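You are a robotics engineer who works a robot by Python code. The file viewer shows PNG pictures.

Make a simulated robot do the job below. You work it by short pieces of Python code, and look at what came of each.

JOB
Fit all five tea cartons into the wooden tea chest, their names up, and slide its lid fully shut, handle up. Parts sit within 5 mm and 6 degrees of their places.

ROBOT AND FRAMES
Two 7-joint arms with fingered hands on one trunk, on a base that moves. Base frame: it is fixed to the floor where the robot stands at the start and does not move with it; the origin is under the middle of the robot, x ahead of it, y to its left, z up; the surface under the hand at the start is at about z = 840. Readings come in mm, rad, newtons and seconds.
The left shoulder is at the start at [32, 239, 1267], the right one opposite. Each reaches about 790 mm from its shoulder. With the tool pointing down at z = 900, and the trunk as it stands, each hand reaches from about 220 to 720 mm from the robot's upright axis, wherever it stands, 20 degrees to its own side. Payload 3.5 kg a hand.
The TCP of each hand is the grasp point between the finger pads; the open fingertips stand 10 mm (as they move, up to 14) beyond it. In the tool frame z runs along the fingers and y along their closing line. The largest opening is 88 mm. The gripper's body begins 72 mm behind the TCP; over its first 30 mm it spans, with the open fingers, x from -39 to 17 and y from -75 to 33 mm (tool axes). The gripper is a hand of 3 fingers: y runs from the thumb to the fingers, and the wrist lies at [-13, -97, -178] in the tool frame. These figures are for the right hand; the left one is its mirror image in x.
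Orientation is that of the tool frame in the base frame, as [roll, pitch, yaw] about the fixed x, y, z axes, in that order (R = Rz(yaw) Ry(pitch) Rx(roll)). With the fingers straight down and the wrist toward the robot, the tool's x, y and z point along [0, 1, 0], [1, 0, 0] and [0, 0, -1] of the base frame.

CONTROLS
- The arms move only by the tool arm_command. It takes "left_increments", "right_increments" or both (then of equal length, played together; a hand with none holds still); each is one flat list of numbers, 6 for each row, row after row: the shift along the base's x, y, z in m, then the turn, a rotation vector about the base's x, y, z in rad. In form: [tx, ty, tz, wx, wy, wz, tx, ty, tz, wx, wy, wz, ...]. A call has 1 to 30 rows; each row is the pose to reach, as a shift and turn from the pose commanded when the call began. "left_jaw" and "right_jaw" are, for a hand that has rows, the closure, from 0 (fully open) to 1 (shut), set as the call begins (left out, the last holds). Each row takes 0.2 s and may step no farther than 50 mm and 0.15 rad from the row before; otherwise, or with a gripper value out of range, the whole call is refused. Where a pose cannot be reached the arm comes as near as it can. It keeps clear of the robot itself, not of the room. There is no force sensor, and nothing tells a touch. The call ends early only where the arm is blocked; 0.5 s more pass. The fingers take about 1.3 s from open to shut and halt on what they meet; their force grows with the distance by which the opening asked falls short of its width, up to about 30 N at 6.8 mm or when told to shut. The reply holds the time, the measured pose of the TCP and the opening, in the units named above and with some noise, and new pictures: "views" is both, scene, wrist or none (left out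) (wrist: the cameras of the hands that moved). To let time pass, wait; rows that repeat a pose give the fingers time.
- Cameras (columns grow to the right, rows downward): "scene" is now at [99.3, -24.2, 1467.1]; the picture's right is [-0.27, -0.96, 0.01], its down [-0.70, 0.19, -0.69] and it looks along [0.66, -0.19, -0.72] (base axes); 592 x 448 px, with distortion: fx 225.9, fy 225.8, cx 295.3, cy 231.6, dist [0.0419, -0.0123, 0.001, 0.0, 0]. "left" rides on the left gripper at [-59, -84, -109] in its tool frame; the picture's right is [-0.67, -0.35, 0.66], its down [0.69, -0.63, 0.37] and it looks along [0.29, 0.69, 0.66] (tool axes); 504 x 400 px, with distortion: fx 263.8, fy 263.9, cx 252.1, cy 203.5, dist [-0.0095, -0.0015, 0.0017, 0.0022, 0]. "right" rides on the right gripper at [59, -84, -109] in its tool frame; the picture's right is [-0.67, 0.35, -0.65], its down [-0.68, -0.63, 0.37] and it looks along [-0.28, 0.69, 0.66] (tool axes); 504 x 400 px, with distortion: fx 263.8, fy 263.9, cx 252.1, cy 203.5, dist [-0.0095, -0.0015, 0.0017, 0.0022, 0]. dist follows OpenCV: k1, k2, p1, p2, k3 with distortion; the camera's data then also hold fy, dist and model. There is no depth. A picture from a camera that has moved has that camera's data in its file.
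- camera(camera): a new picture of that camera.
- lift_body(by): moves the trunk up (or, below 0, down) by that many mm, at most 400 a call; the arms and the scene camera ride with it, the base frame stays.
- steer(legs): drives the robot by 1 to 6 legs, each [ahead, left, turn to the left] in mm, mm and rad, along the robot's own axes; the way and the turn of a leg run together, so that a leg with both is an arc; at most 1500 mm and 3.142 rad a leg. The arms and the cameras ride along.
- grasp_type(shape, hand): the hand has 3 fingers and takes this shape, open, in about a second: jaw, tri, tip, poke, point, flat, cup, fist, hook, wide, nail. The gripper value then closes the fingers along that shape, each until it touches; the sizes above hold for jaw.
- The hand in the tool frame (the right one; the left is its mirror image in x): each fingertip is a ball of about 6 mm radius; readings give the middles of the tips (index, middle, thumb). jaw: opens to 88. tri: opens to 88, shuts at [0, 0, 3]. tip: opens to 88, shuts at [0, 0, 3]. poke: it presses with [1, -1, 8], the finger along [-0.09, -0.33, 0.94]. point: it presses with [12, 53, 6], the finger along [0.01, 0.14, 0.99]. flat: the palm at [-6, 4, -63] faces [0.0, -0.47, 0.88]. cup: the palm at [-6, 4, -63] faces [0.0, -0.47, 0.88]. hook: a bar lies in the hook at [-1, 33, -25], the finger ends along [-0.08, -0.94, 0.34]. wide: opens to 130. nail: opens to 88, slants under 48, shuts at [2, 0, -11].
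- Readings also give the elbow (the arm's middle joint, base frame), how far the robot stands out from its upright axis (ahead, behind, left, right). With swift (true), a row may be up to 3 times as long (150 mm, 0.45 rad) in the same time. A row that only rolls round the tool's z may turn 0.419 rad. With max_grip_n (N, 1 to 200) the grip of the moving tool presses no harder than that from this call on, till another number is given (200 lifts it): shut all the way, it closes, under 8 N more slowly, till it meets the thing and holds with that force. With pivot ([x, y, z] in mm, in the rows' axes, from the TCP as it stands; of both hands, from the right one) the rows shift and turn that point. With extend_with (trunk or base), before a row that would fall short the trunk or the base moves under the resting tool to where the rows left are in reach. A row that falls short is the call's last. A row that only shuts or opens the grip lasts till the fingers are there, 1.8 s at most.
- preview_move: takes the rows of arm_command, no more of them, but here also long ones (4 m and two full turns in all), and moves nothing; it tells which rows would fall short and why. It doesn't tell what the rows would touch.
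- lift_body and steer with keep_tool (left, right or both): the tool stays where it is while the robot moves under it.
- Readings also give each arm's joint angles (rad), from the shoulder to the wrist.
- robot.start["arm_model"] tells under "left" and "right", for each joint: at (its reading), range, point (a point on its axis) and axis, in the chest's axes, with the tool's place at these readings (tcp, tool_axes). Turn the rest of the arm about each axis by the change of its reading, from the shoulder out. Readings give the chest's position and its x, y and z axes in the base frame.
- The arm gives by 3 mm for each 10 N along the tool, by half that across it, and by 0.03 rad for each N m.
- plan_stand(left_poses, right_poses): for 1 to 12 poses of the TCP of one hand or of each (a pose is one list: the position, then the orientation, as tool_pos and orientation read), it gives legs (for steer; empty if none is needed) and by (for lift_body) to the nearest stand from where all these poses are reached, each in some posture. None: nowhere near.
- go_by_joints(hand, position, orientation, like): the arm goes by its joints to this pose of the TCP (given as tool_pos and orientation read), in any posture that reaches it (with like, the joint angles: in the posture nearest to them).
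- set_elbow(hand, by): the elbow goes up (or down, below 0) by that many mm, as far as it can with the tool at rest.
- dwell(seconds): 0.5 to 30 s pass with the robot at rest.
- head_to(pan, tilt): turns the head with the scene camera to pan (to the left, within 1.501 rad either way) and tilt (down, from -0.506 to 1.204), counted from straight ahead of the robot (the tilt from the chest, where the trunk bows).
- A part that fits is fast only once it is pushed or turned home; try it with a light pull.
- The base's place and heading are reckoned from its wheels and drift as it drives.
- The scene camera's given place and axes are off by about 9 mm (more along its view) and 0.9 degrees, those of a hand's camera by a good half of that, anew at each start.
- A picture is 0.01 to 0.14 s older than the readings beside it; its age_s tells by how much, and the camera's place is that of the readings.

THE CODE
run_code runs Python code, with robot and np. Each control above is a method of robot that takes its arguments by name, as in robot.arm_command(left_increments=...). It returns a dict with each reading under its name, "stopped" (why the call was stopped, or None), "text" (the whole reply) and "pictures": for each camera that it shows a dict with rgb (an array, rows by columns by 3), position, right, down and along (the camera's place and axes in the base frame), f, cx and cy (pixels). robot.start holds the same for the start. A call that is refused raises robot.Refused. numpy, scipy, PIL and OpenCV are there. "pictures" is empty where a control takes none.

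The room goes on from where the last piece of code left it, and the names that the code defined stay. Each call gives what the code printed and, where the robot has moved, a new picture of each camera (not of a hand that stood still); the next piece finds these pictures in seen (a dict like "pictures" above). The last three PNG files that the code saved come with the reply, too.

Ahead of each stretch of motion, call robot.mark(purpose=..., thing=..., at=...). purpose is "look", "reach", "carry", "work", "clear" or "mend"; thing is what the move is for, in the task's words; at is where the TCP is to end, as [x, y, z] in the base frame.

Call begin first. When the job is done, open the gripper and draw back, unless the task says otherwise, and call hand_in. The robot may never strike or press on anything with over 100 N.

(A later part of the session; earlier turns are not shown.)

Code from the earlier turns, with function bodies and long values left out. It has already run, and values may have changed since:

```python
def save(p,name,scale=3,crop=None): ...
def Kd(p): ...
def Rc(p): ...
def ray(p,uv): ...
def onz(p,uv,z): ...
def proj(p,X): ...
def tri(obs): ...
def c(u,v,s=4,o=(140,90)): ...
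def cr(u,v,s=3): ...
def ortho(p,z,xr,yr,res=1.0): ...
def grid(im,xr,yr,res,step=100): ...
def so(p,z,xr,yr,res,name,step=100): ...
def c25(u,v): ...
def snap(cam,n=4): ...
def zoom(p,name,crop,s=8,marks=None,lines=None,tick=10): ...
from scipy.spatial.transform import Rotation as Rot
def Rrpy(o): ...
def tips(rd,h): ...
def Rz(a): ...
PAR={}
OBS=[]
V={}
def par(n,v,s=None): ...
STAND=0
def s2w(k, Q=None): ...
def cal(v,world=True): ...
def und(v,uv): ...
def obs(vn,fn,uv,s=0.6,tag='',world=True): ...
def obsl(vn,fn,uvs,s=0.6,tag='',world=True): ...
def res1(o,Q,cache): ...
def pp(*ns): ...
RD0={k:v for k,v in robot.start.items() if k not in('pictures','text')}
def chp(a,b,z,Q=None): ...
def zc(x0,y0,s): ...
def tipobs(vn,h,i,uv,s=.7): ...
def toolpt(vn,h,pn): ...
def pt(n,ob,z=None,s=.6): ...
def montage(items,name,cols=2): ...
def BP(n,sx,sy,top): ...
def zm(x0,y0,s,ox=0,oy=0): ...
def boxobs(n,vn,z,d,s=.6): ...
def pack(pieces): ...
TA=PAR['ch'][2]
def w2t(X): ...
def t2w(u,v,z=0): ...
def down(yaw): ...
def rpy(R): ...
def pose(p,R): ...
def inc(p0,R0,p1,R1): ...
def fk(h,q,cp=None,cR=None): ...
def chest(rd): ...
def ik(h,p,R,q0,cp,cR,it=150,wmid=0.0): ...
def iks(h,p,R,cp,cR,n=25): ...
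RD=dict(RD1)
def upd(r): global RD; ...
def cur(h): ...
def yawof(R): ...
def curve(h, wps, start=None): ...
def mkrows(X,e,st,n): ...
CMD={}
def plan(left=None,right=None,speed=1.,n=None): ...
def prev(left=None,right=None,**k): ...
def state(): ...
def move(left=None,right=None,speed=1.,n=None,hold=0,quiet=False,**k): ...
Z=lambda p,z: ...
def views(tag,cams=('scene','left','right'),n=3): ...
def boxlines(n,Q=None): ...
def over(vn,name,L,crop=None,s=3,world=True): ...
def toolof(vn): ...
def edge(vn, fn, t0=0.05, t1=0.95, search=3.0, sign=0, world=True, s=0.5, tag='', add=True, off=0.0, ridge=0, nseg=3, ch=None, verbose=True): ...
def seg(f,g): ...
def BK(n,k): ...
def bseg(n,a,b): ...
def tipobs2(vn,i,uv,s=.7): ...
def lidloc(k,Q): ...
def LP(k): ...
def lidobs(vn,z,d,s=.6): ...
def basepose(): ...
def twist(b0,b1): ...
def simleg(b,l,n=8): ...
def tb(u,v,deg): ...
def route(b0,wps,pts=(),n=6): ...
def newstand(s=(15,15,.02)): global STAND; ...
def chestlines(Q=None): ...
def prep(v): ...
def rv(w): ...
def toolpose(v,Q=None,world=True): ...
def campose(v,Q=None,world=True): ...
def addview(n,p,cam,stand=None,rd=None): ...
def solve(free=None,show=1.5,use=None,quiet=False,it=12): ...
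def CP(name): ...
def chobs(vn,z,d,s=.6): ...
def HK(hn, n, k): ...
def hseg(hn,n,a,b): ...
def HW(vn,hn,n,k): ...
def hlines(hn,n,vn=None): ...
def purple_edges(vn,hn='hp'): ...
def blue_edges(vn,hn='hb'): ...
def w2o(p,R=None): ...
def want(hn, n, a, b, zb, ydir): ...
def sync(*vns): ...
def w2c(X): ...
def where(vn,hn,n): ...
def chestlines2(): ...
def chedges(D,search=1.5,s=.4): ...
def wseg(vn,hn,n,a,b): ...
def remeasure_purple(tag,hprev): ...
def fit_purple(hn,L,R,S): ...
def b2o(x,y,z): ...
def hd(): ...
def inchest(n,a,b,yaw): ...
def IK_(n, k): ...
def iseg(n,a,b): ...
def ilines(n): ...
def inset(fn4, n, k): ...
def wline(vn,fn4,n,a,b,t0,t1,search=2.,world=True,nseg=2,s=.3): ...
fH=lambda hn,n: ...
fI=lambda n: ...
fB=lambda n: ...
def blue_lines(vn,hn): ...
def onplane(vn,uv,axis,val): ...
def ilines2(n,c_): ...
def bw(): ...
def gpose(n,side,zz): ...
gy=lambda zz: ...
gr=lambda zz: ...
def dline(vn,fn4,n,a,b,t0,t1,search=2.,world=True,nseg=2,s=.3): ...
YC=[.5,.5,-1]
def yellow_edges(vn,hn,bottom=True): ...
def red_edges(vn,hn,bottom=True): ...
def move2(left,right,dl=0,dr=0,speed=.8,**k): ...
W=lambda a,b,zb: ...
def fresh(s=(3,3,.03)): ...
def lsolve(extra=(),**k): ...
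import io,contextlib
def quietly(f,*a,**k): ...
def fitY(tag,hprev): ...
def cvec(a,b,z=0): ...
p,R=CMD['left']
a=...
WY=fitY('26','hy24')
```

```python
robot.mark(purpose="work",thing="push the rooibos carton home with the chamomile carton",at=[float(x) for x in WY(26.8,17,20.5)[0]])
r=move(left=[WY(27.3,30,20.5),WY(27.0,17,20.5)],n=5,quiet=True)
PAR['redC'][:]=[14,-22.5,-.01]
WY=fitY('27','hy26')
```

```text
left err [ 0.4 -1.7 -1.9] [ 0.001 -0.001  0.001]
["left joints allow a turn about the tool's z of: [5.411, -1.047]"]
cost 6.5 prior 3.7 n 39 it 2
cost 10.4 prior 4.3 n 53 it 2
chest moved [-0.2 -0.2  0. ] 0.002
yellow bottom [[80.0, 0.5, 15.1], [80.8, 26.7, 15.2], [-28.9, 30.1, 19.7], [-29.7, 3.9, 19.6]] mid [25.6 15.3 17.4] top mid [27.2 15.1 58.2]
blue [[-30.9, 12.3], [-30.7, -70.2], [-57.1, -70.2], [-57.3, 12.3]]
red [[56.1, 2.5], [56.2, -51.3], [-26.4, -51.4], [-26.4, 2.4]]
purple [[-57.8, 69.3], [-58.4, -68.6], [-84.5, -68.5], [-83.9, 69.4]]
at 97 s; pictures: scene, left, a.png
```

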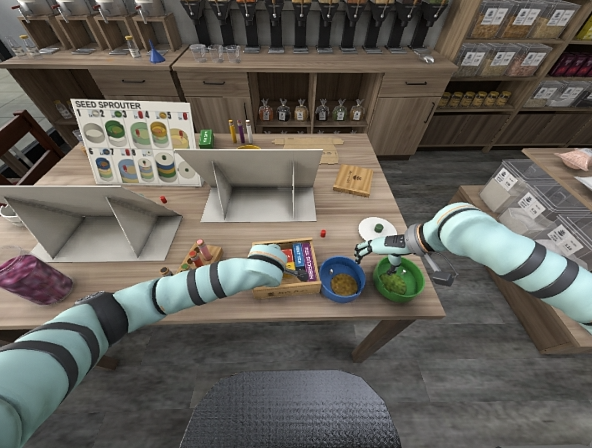

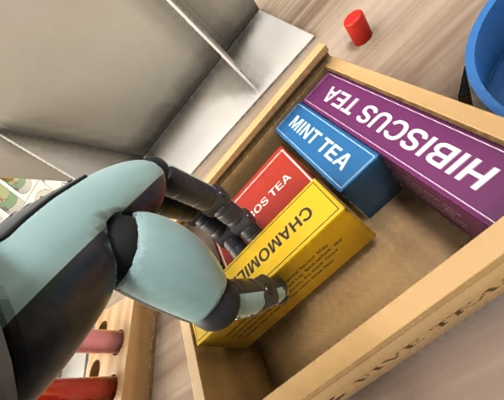

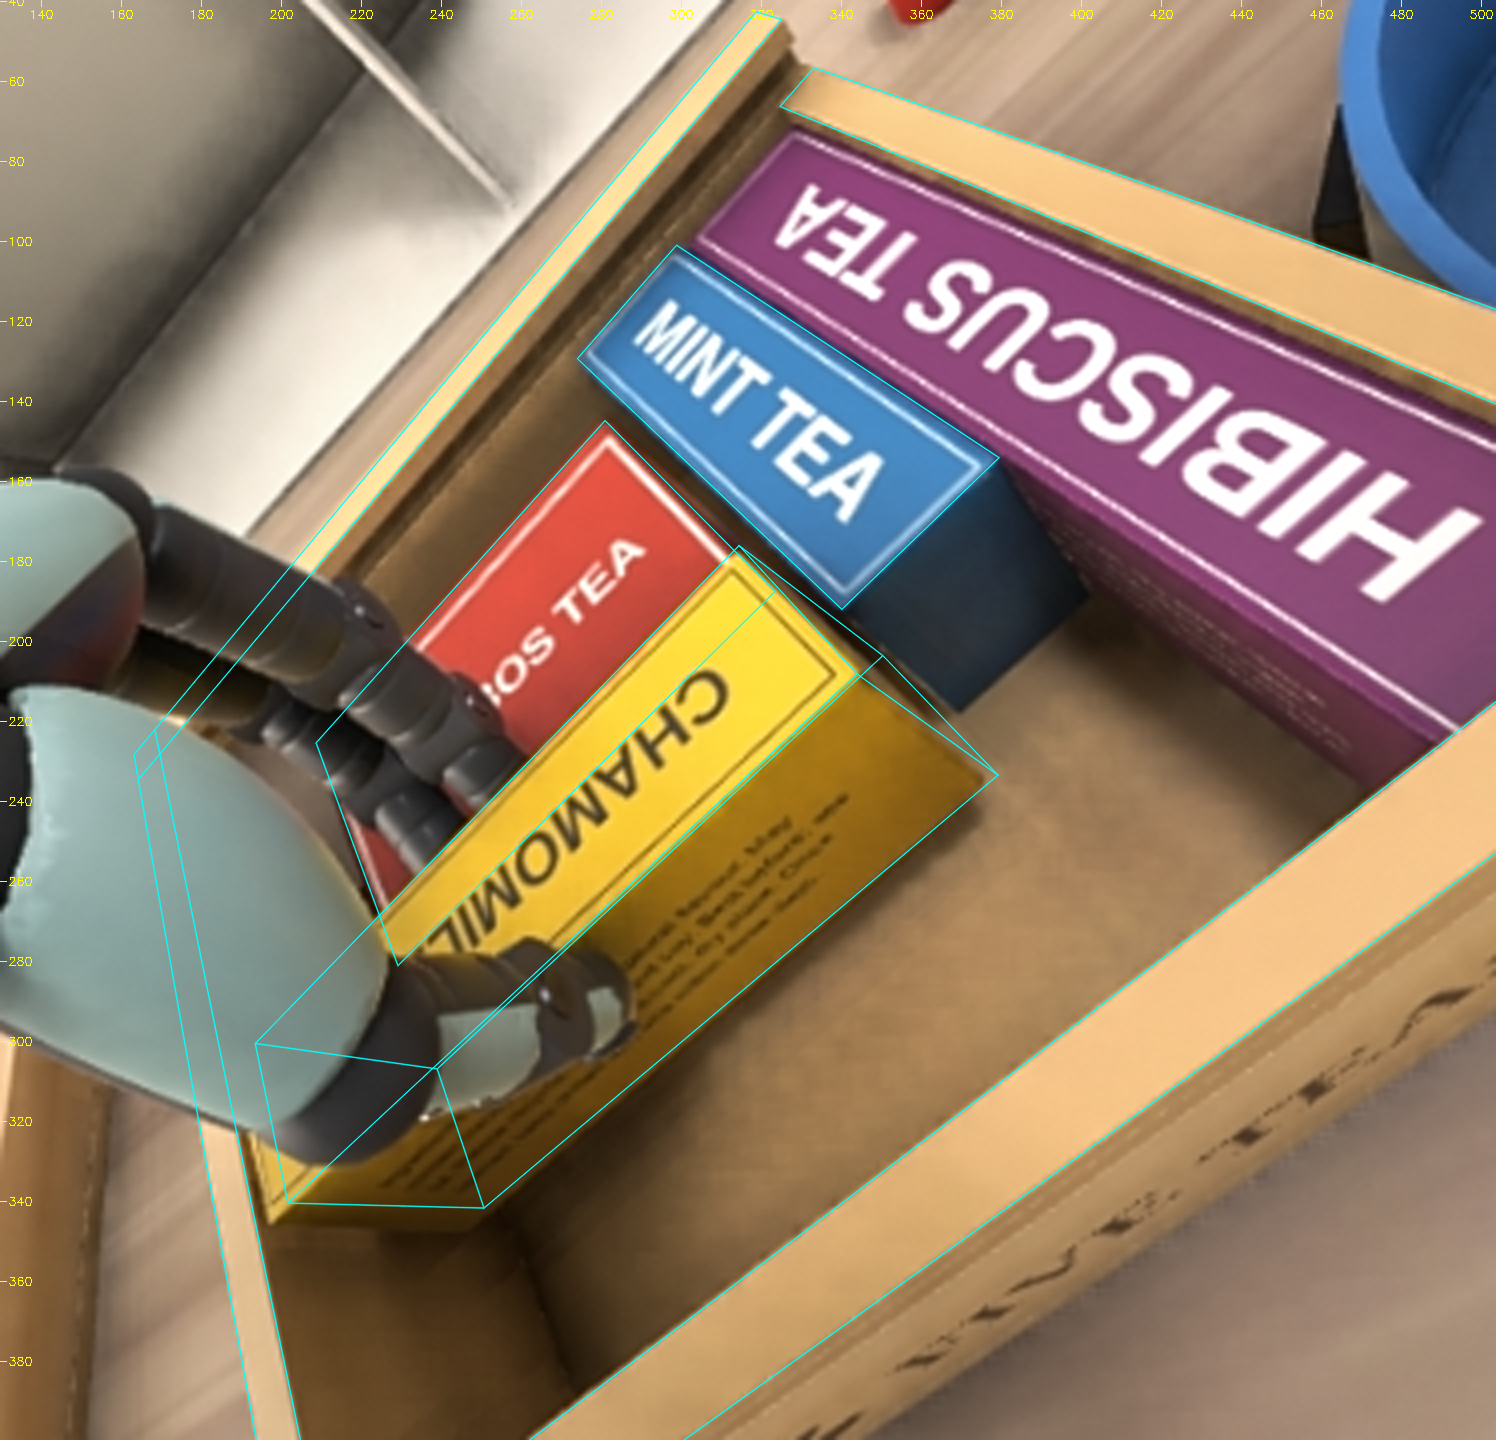

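```python
where('L27','hy26','yellow')
WY=lambda a,b,zb,hn='hy26':want(hn,'yellow',a,b,zb,-np.pi/2)
robot.mark(purpose="work",thing="push the rooibos carton home with the chamomile carton",at=[float(x) for x in WY(26.8,-0.3,20.5)[0]])
r=move(left=[WY(26.8,-0.5,20.5)],n=5,quiet=True)
PAR['redC'][:]=[14.8,-40.5,0]
views('28',('left','right'));where('L28','hy26','yellow')
Ls=chestlines2()[:4]+ilines('blue')+ilines('red')+hlines('hy26','yellow','L28')
over('L28','a.png',Ls,(130,40,504,400),4);over('R28','b.png',Ls,(130,0,330,200),6)
```

```text
yellow bottom [[82.5, 3.4, 19.2], [82.5, 29.5, 19.2], [-27.3, 29.6, 19.1], [-27.4, 3.4, 19.1]] mid [27.6 16.5 19.2] top mid [27.5 16.4 60. ]
left err [ 0.8  0.7 -0.9] [ 0.001 -0.    -0.001]
["left joints allow a turn about the tool's z of: [5.236, -1.047]"]
yellow bottom [[82.2, -12.8, 20.7], [82.2, 13.4, 20.7], [-27.6, 13.5, 20.7], [-27.6, -12.7, 20.7]] mid [27.3  0.4 20.7] top mid [27.3  0.3 61.6]
at 98 s; pictures: scene, left, a.png, b.png
```

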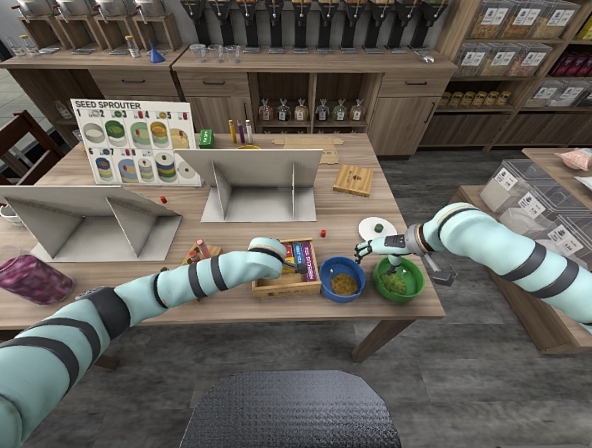

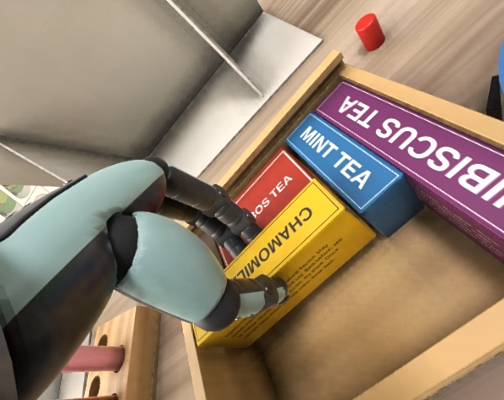

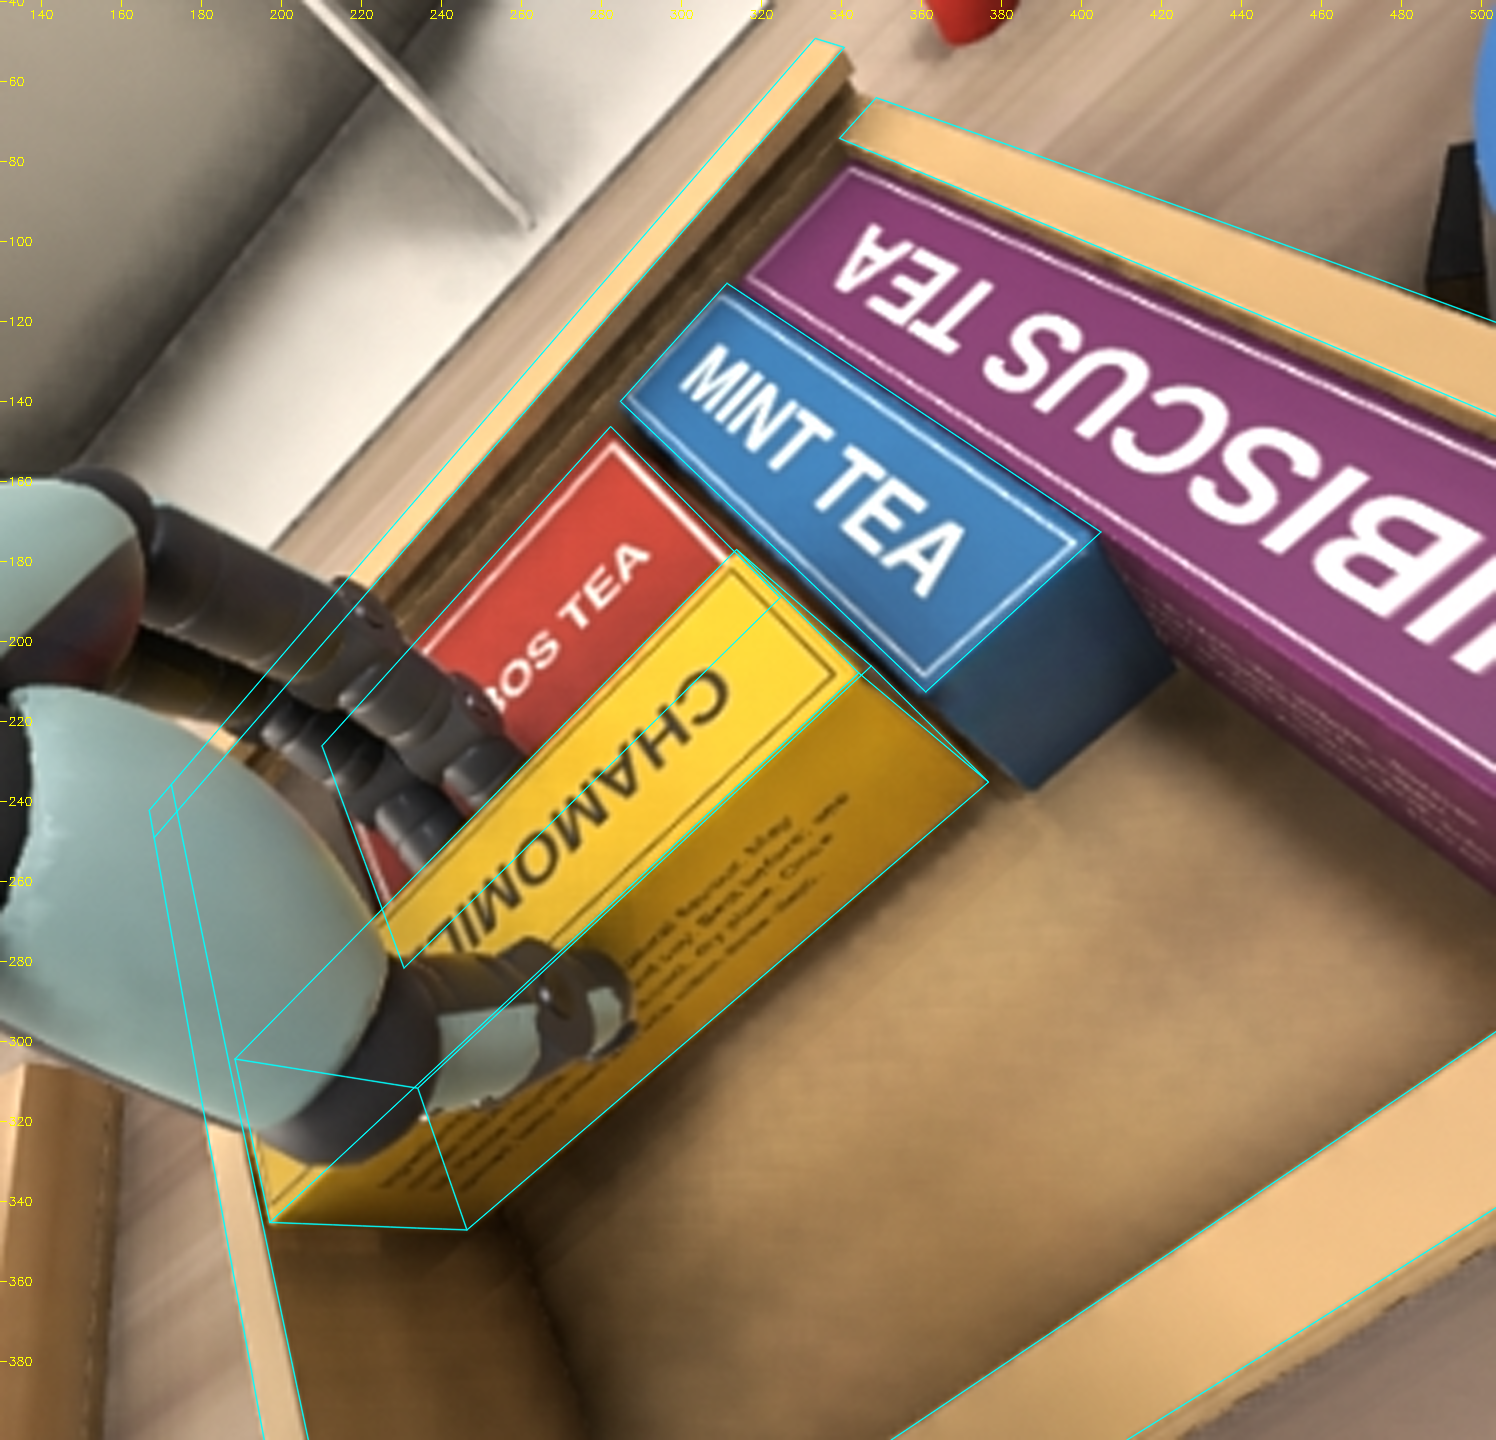

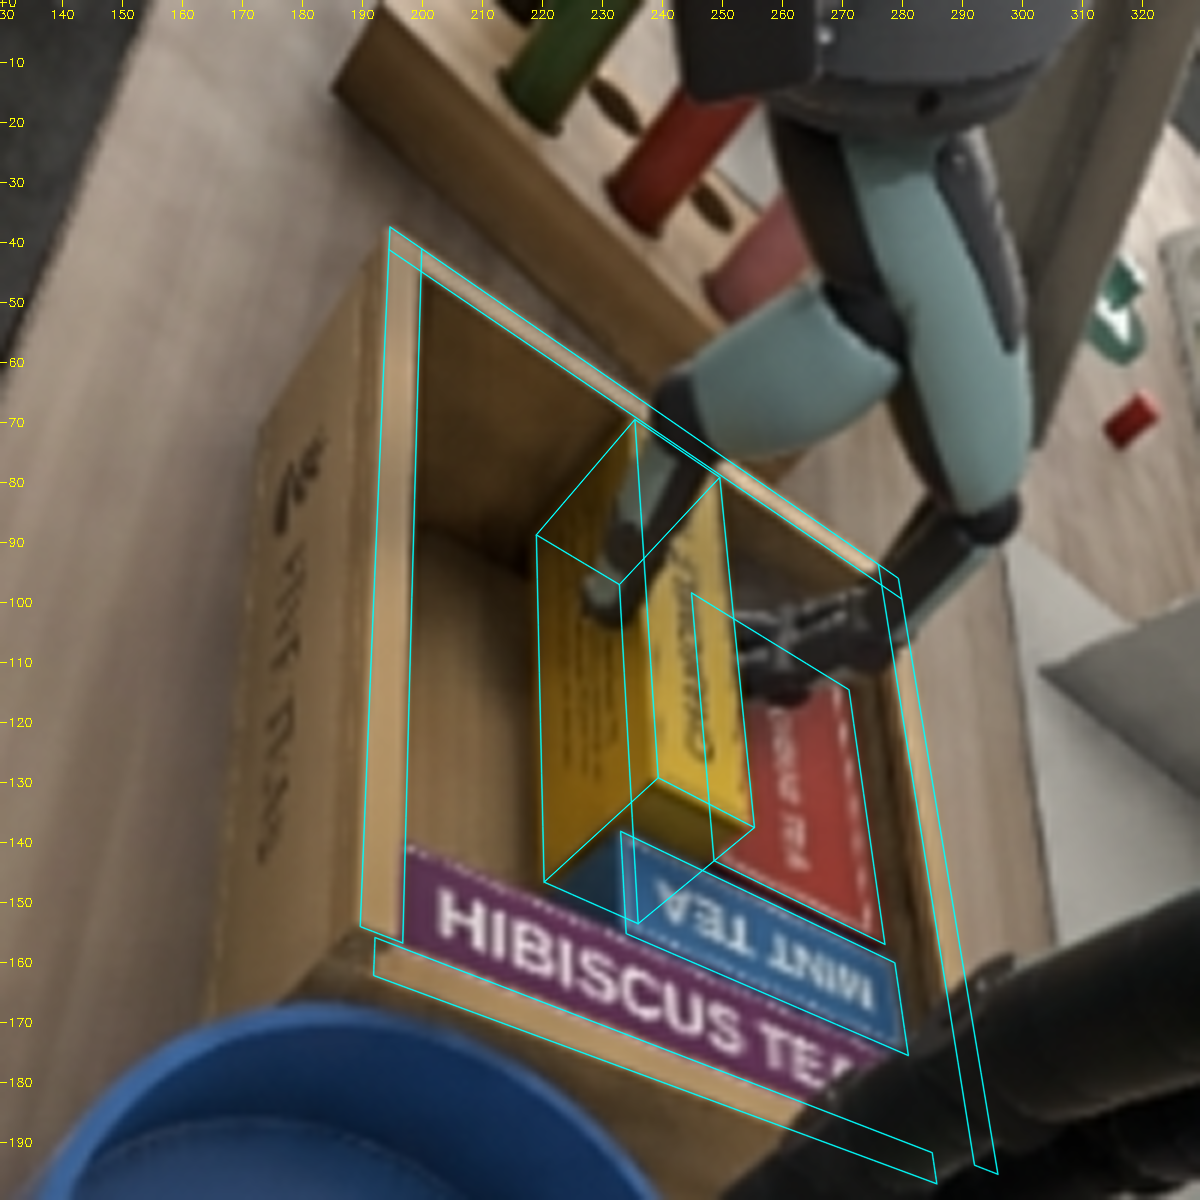

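```python
sync('L28')
robot.mark(purpose="carry",thing="chamomile tea carton into the tea chest",at=[float(x) for x in WY(27.3,-1.2,19.3)[0]])
r=move(left=[WY(27.3,-1.2,19.3)],n=2,quiet=True)
robot.mark(purpose="clear",thing="chamomile tea carton",at=[float(x) for x in CMD['left'][0]])
r=upd(robot.arm_command(left_increments=[0.]*6,left_jaw=0.66));print(RD['left_grip_width'])
views('29',('left','right'));inchest('yellow',27.3,-1,0);PAR['redC'][:]=[14.8,-41.5,0]
Ls=chestlines2()[:4]+ilines('blue')+ilines('red')+ilines('yellow')
over('L29','a.png',Ls,(130,40,504,400),4);over('R29','b.png',Ls,(130,0,330,200),6)
```

```text
left err [ 0.1 -0.1 -0.9] [-0.    -0.001 -0.002]
["left joints allow a turn about the tool's z of: [1.222, -1.047]"]
30.0
at 100 s; pictures: scene, left, a.png, b.png
```

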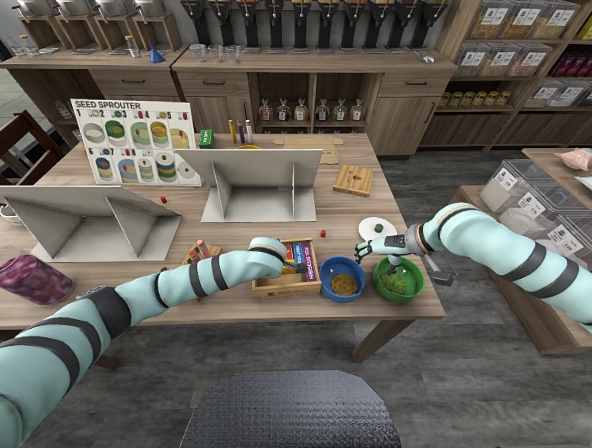

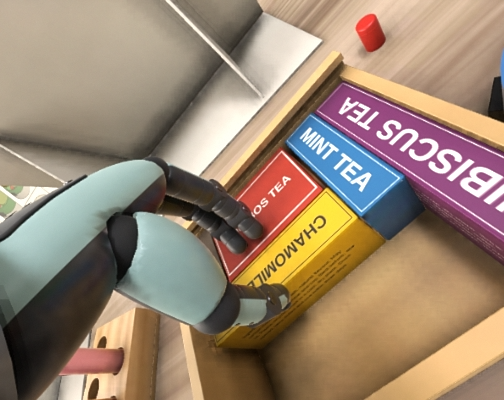

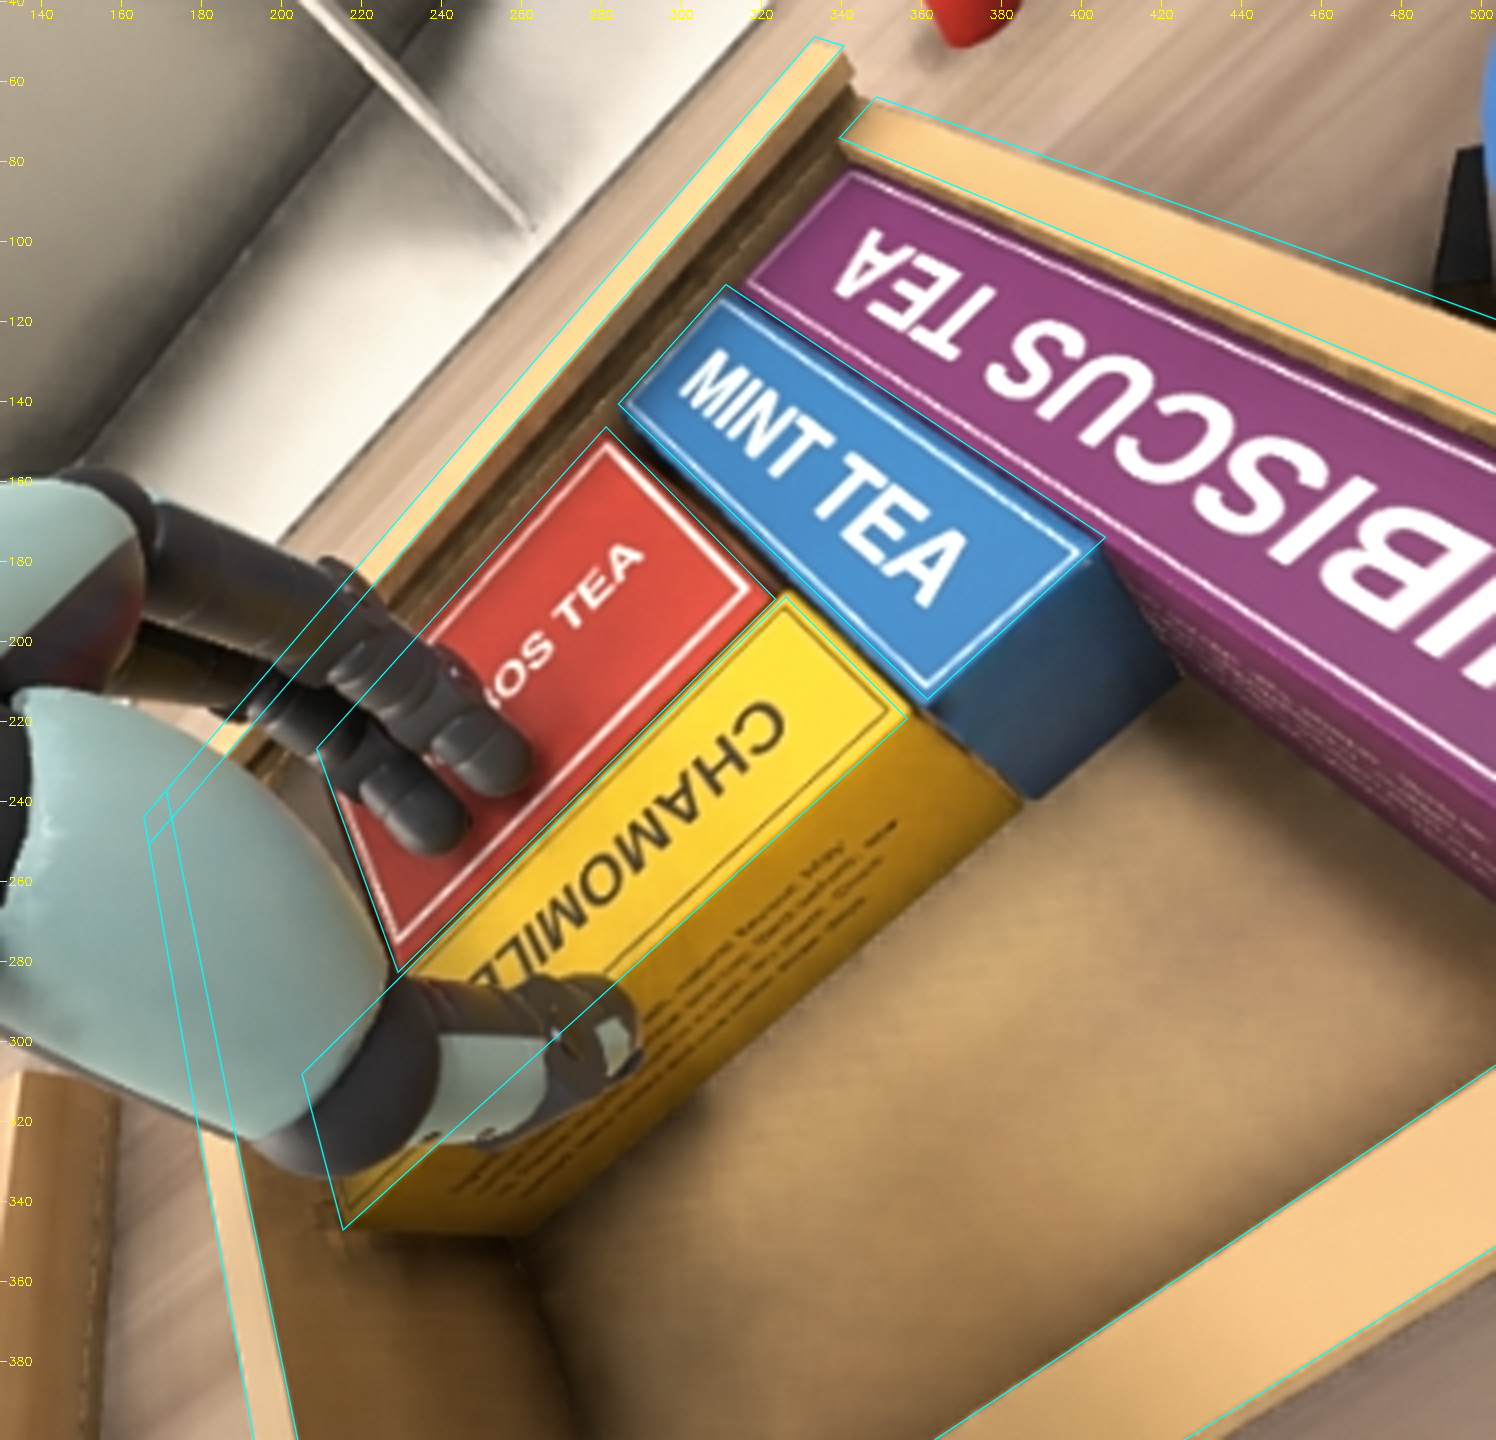

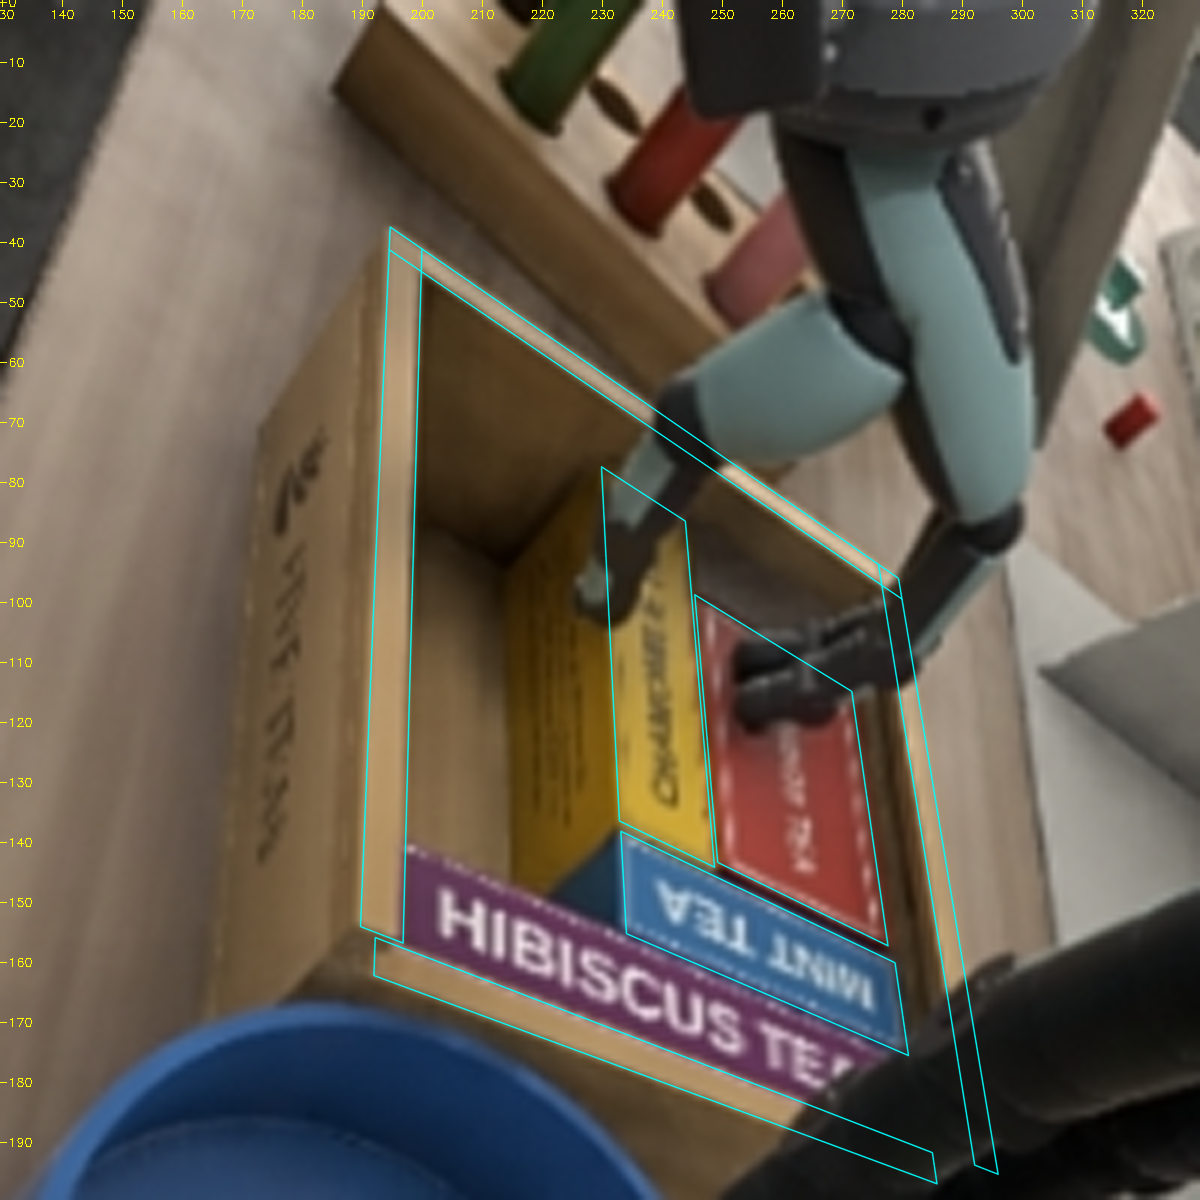

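```python
zoom(V['S18'],'a.png',(330,60,592,400),4,tick=20);zoom(V['S14'],'b.png',(0,0,360,260),4,tick=20)
S=cal('S18')
for n,uv,h in[('cabinet plinth',(385,162),0),('cabinet plinth',(410,160),0),('shelf',(500,148),0),('platform corner top',(461,186),400),('platform corner floor',(448,206),0),('table NR',(366,132),842),('table NL',(445,316),842)]: print(n,w2t(onz(S,uv,h)))
print(tri([(cal('S18'),np.array([461,186.])),(cal('S7'),np.array([477,168.]))]))
cp,cR=chest(RD0)
def cont(h,path,q0,dz=0):
    q=np.array(q0);out=[]
    for p,R in path:
        q,e,pts=ik(h,np.array(p,float),R,q,cp+[0,0,dz],cR);out.append((q.copy(),e,pts[3]))
    return out
for hdg,p in[(0,(430,-450)),(-20,(520,-280)),(-20,(560,-380)),(-35,(560,-130)),(-10,(480,-380))]:
    y=np.radians(-108.8-hdg);R=down(y)@rv(np.array([.09,0,0]))
    u=172-(p[0]*np.cos(np.radians(hdg))-p[1]*np.sin(np.radians(hdg)));v=500+(p[0]*np.sin(np.radians(hdg))+p[1]*np.cos(np.radians(hdg)))
    path=[(np.array([375,-200,985])*(1-s)+np.r_[p,856]*s,down(1.1*(1-s)+y*s)) for s in np.linspace(0,1,25)]
    q,e,el=cont('right',path,RD['right_joint angles'])[-1];print(hdg,p,'robot at',round(u),round(v),np.array2string(q,precision=2),round(e,4),el)
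```

```text
cabinet plinth [-628.8 1954.     0. ]
cabinet plinth [-914.4 1987.2    0. ]
shelf [-2028.1  2207.3     0. ]
platform corner top [-804.1 1060.4  400. ]
platform corner floor [-1015.7  1261.6     0. ]
table NR [  2.9 988.2 842. ]
table NL [  2.8  -2.4 842. ]
(array([-1285.7,  -713. ,    65.9]), [array([-0.1,  0.2]), array([ 0.1, -0.3])])
0 (430, -450) robot at -258 50 [ 0.4   0.37  0.06  1.36  0.63 -2.42  2.65] 0.0 [ 162.8 -340.9 1014.4]
-20 (520, -280) robot at -221 59 [ 0.65  0.16 -0.21  1.11  0.48 -2.27  2.56] 0.0001 [ 228.1 -259.3 1037.6]
-20 (560, -380) robot at -224 -49 [ 0.79  0.38 -0.29  0.8   0.53 -1.91  2.34] 0.0003 [ 263.3 -308.8 1083.5]
-35 (560, -130) robot at -212 72 [ 0.94 -0.04 -0.41  0.67  0.41 -1.99  2.49] 0.0006 [ 272.1 -172.6 1092.1]
-10 (480, -380) robot at -235 42 [ 0.52  0.3  -0.08  1.25  0.56 -2.34  2.59] 0.0 [ 196.5 -310.5 1023.8]
at 100 s; pictures: a.png, b.png
```

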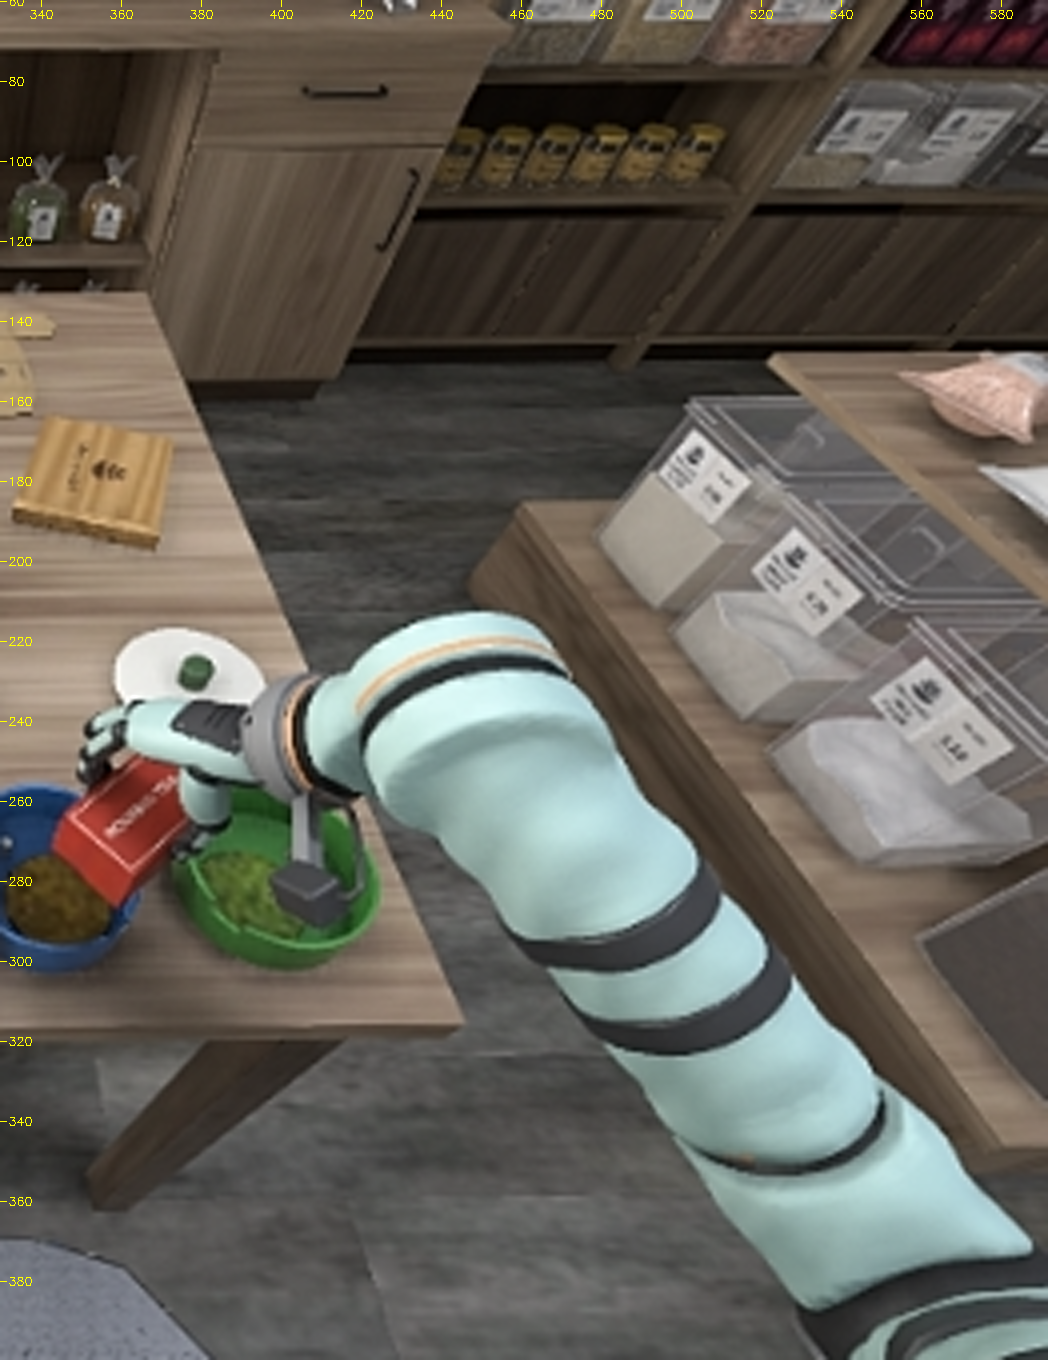

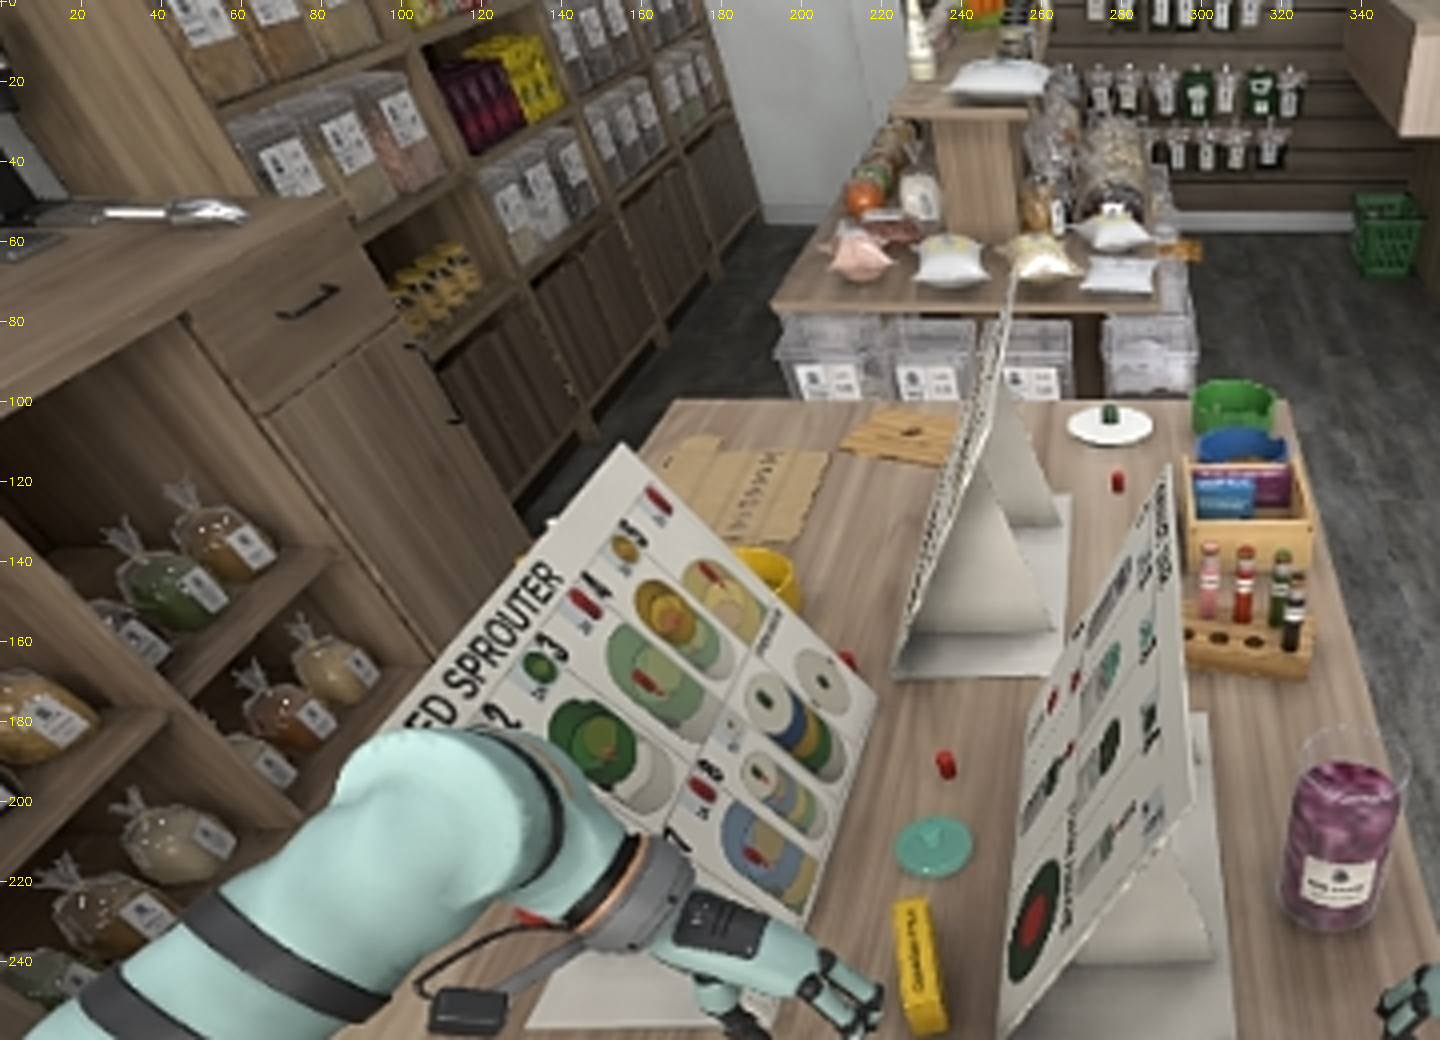

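```python
state()
print(PAR.keys())
```

```text
left [700.1 -52.4 898.3] yaw -1.837 tilt [-0.016 -0.005  0.   ] w 30.0 q [0.749, 0.443, -1.072, 1.801, 0.77, -1.836, 1.916] el [1024.8, 48.4, 1064.1]
right [489.7  91.6 985.1] yaw -0.804 tilt [-0.006  0.008 -0.   ] w 62.1 q [0.421, 1.108, -0.527, 2.129, 1.672, -1.239, 0.072] el [294.0, 411.8, 1144.1]
t 100.2 base [803.2, 380.3, -1.899] chest [808.0, 399.1, 1265.4] [-0.3217, -0.9461, -0.0381] trunk [-340.0, 114.0] out [496.0, 259.0, 379.0, 571.0]
dict_keys(['scene', 'left', 'right', 'zt', 'ch', 'chd', 'blk', 'dot1', 'dot2', 'pin', 'rackb', 'signc', 'cap', 'blue', 'blue_d', 'green', 'green_d', 'yellow', 'yellow_d', 'red', 'red_d', 'purple', 'purple_d', 'lid', 'lidd', 'signc2', 'st1', 'v_S0', 'v_S1', 'v_S2', 'v_R1', 'v_L1', 'v_S3', 'v_L3', 'v_R3', 'v_L3b', 'v_R3b', 'v_L4', 'v_R4', 'v_L5', 'v_R5', 'v_L6', 'v_R6', 'v_S7', 'v_L7', 'v_R7', 'lip', 'hp', 'hb', 'v_S8', 'v_L8', 'v_R8', 'hp8', 'v_S9', 'v_L9', 'v_R9', 'hp9', 'v_S10', 'v_L10', 'v_R10', 'hp10', 'v_S11', 'v_L11', 'v_R11', 'hb11', 'pin_', 'purpleC', 'purple_i', 'blue_i', 'v_S12', 'v_L12', 'v_R12', 'hb12', 'v_S13', 'v_L13', 'v_R13', 'blueC', 'st2', 'v_S14', 'v_L14', 'v_R14', 'red_i', 'v_L15', 'v_R15', 'v_L16', 'v_R16', 'v_L17', 'v_R17', 'st3', 'v_S18', 'v_L18', 'v_R18', 'hy18', 'hr18', 'yellow_i', 'v_S19', 'v_L19', 'v_R19', 'hr19', 'v_L20', 'v_R20', 'hr20', 'v_S21', 'v_L21', 'v_R21', 'hy21', 'redC', 'v_L22', 'v_R22', 'hy22', 'v_L23', 'v_R23', 'hy23', 'v_L24', 'v_R24', 'hy24', 'v_L25', 'v_R25', 'hy25', 'v_L26', 'v_R26', 'hy26', 'v_L27', 'v_R27', 'hy27', 'v_L28', 'v_R28', 'v_L29', 'v_R29', 'yellowC'])
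at 100 s; pictures: none, as the robot has not moved
```

```python
views('30')
zoom(V['S30'],'a.png',(0,0,592,448),2,tick=40)
montage([('L30',(0,0,504,400),1.5),('R30',(0,0,504,400),1.5)],'b.png')
```

```text
at 100 s; pictures: a.png, b.png
```

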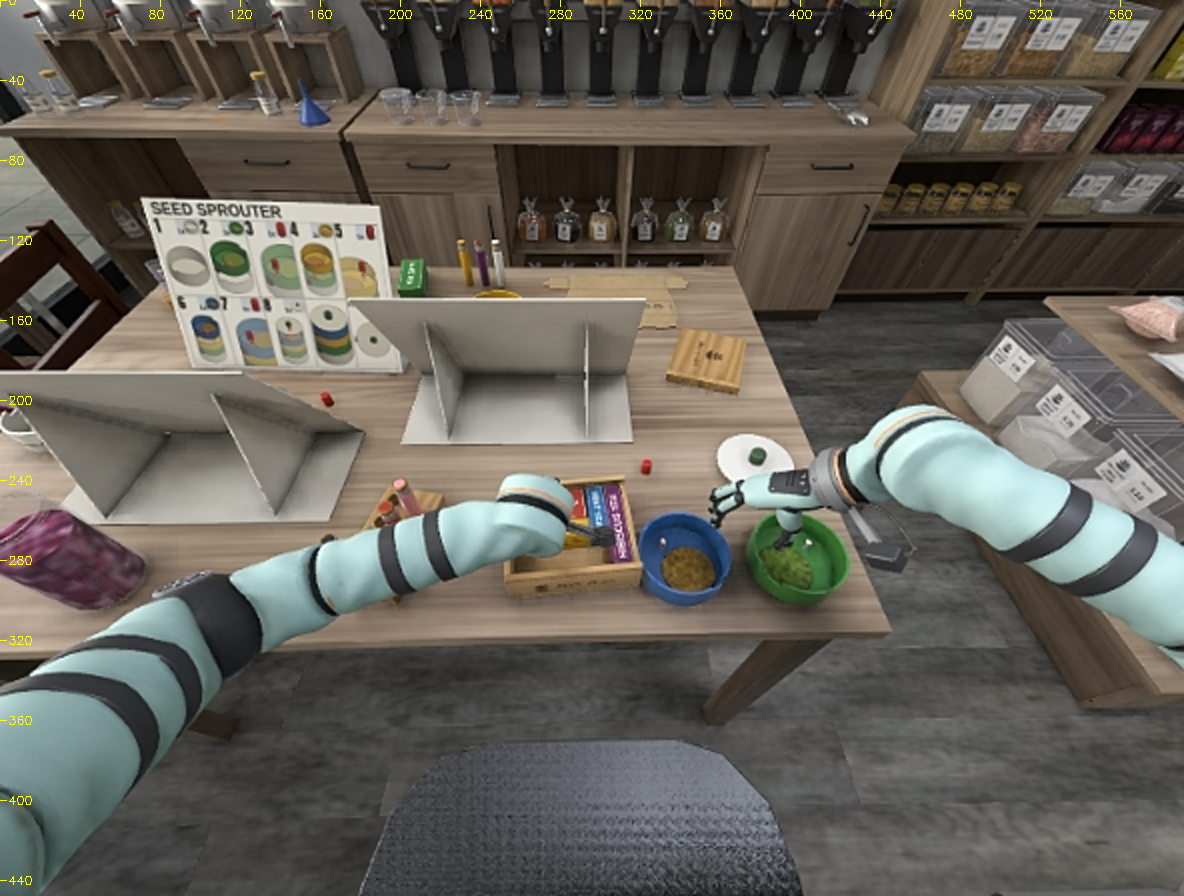

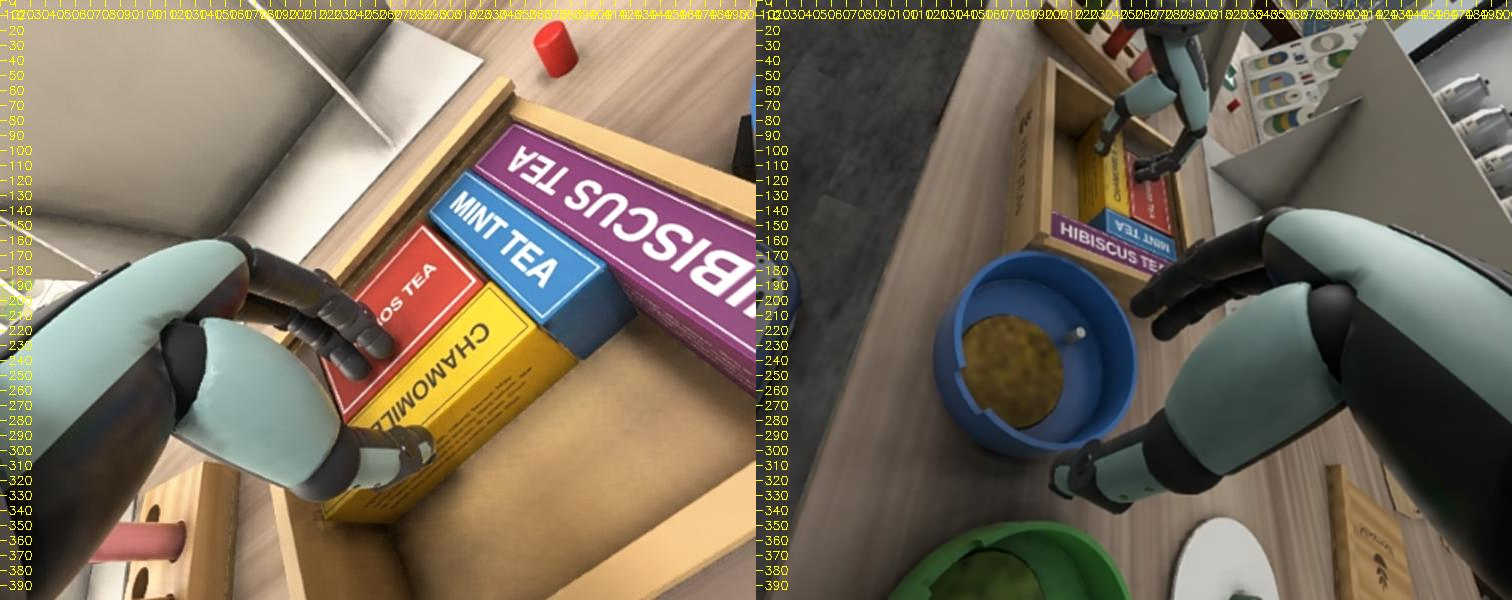

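```python
print('bw',w2t(np.r_[bw()[:2],0]),np.degrees(bw()[2]-TA))
hc=(LP('hFLt')(PAR)+LP('hNRt')(PAR))/2;print('handle',w2t(hc))
def pv(h,p,R):
    p0,R0=cur(h);rows=np.r_[(p-p0)/1000,Rot.from_matrix(R@R0.T).as_rotvec()]
    return robot.preview_move(**{h+'_increments':list(map(float,rows))})['text']
for x,y in[(680,-130),(680,-240),(660,-240),(640,-240),(620,-240),(600,-240)]:
    print(x,y,pv('right',b2o(x,y,851),down(hd()-np.radians(19))))
```

```text
bw [ 419.2 -306.3    0. ] -89.88853162796643
handle [170.9 497.5 861.1]
680 -130 right hand would fall short: row 1 (row 1: the arm is stretched; short by 20.0 mm and 0.07 rad; the last pose is in reach with the trunk moved by -150.0 mm; with extend_with the robot looks for a place from which the rows are in reach)
right fingertips at the last pose, as now bent (base frame): [[443.0, -254.0, 846.0], [433.0, -245.0, 846.0], [485.0, -192.0, 848.0]]
680 -240 right hand would fall short: row 1 (row 1: the arm is stretched; short by 9.0 mm and 0.035 rad; the last pose is in reach with the trunk moved by -100.0 mm; with extend_with the robot looks for a place from which the rows are in reach)
right fingertips at the last pose, as now bent (base frame): [[339.0, -219.0, 846.0], [328.0, -209.0, 846.0], [381.0, -156.0, 848.0]]
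660 -240 every row is in reach
right fingertips at the last pose, as now bent (base frame): [[345.0, -200.0, 846.0], [335.0, -191.0, 846.0], [387.0, -138.0, 848.0]]
640 -240 every row is in reach
right fingertips at the last pose, as now bent (base frame): [[352.0, -181.0, 846.0], [341.0, -172.0, 846.0], [394.0, -119.0, 848.0]]
620 -240 every row is in reach
right fingertips at the last pose, as now bent (base frame): [[358.0, -162.0, 846.0], [348.0, -153.0, 846.0], [400.0, -100.0, 848.0]]
600 -240 every row is in reach
right fingertips at the last pose, as now bent (base frame): [[365.0, -143.0, 846.0], [354.0, -134.0, 846.0], [407.0, -81.0, 848.0]]
at 100 s; pictures: scene
```

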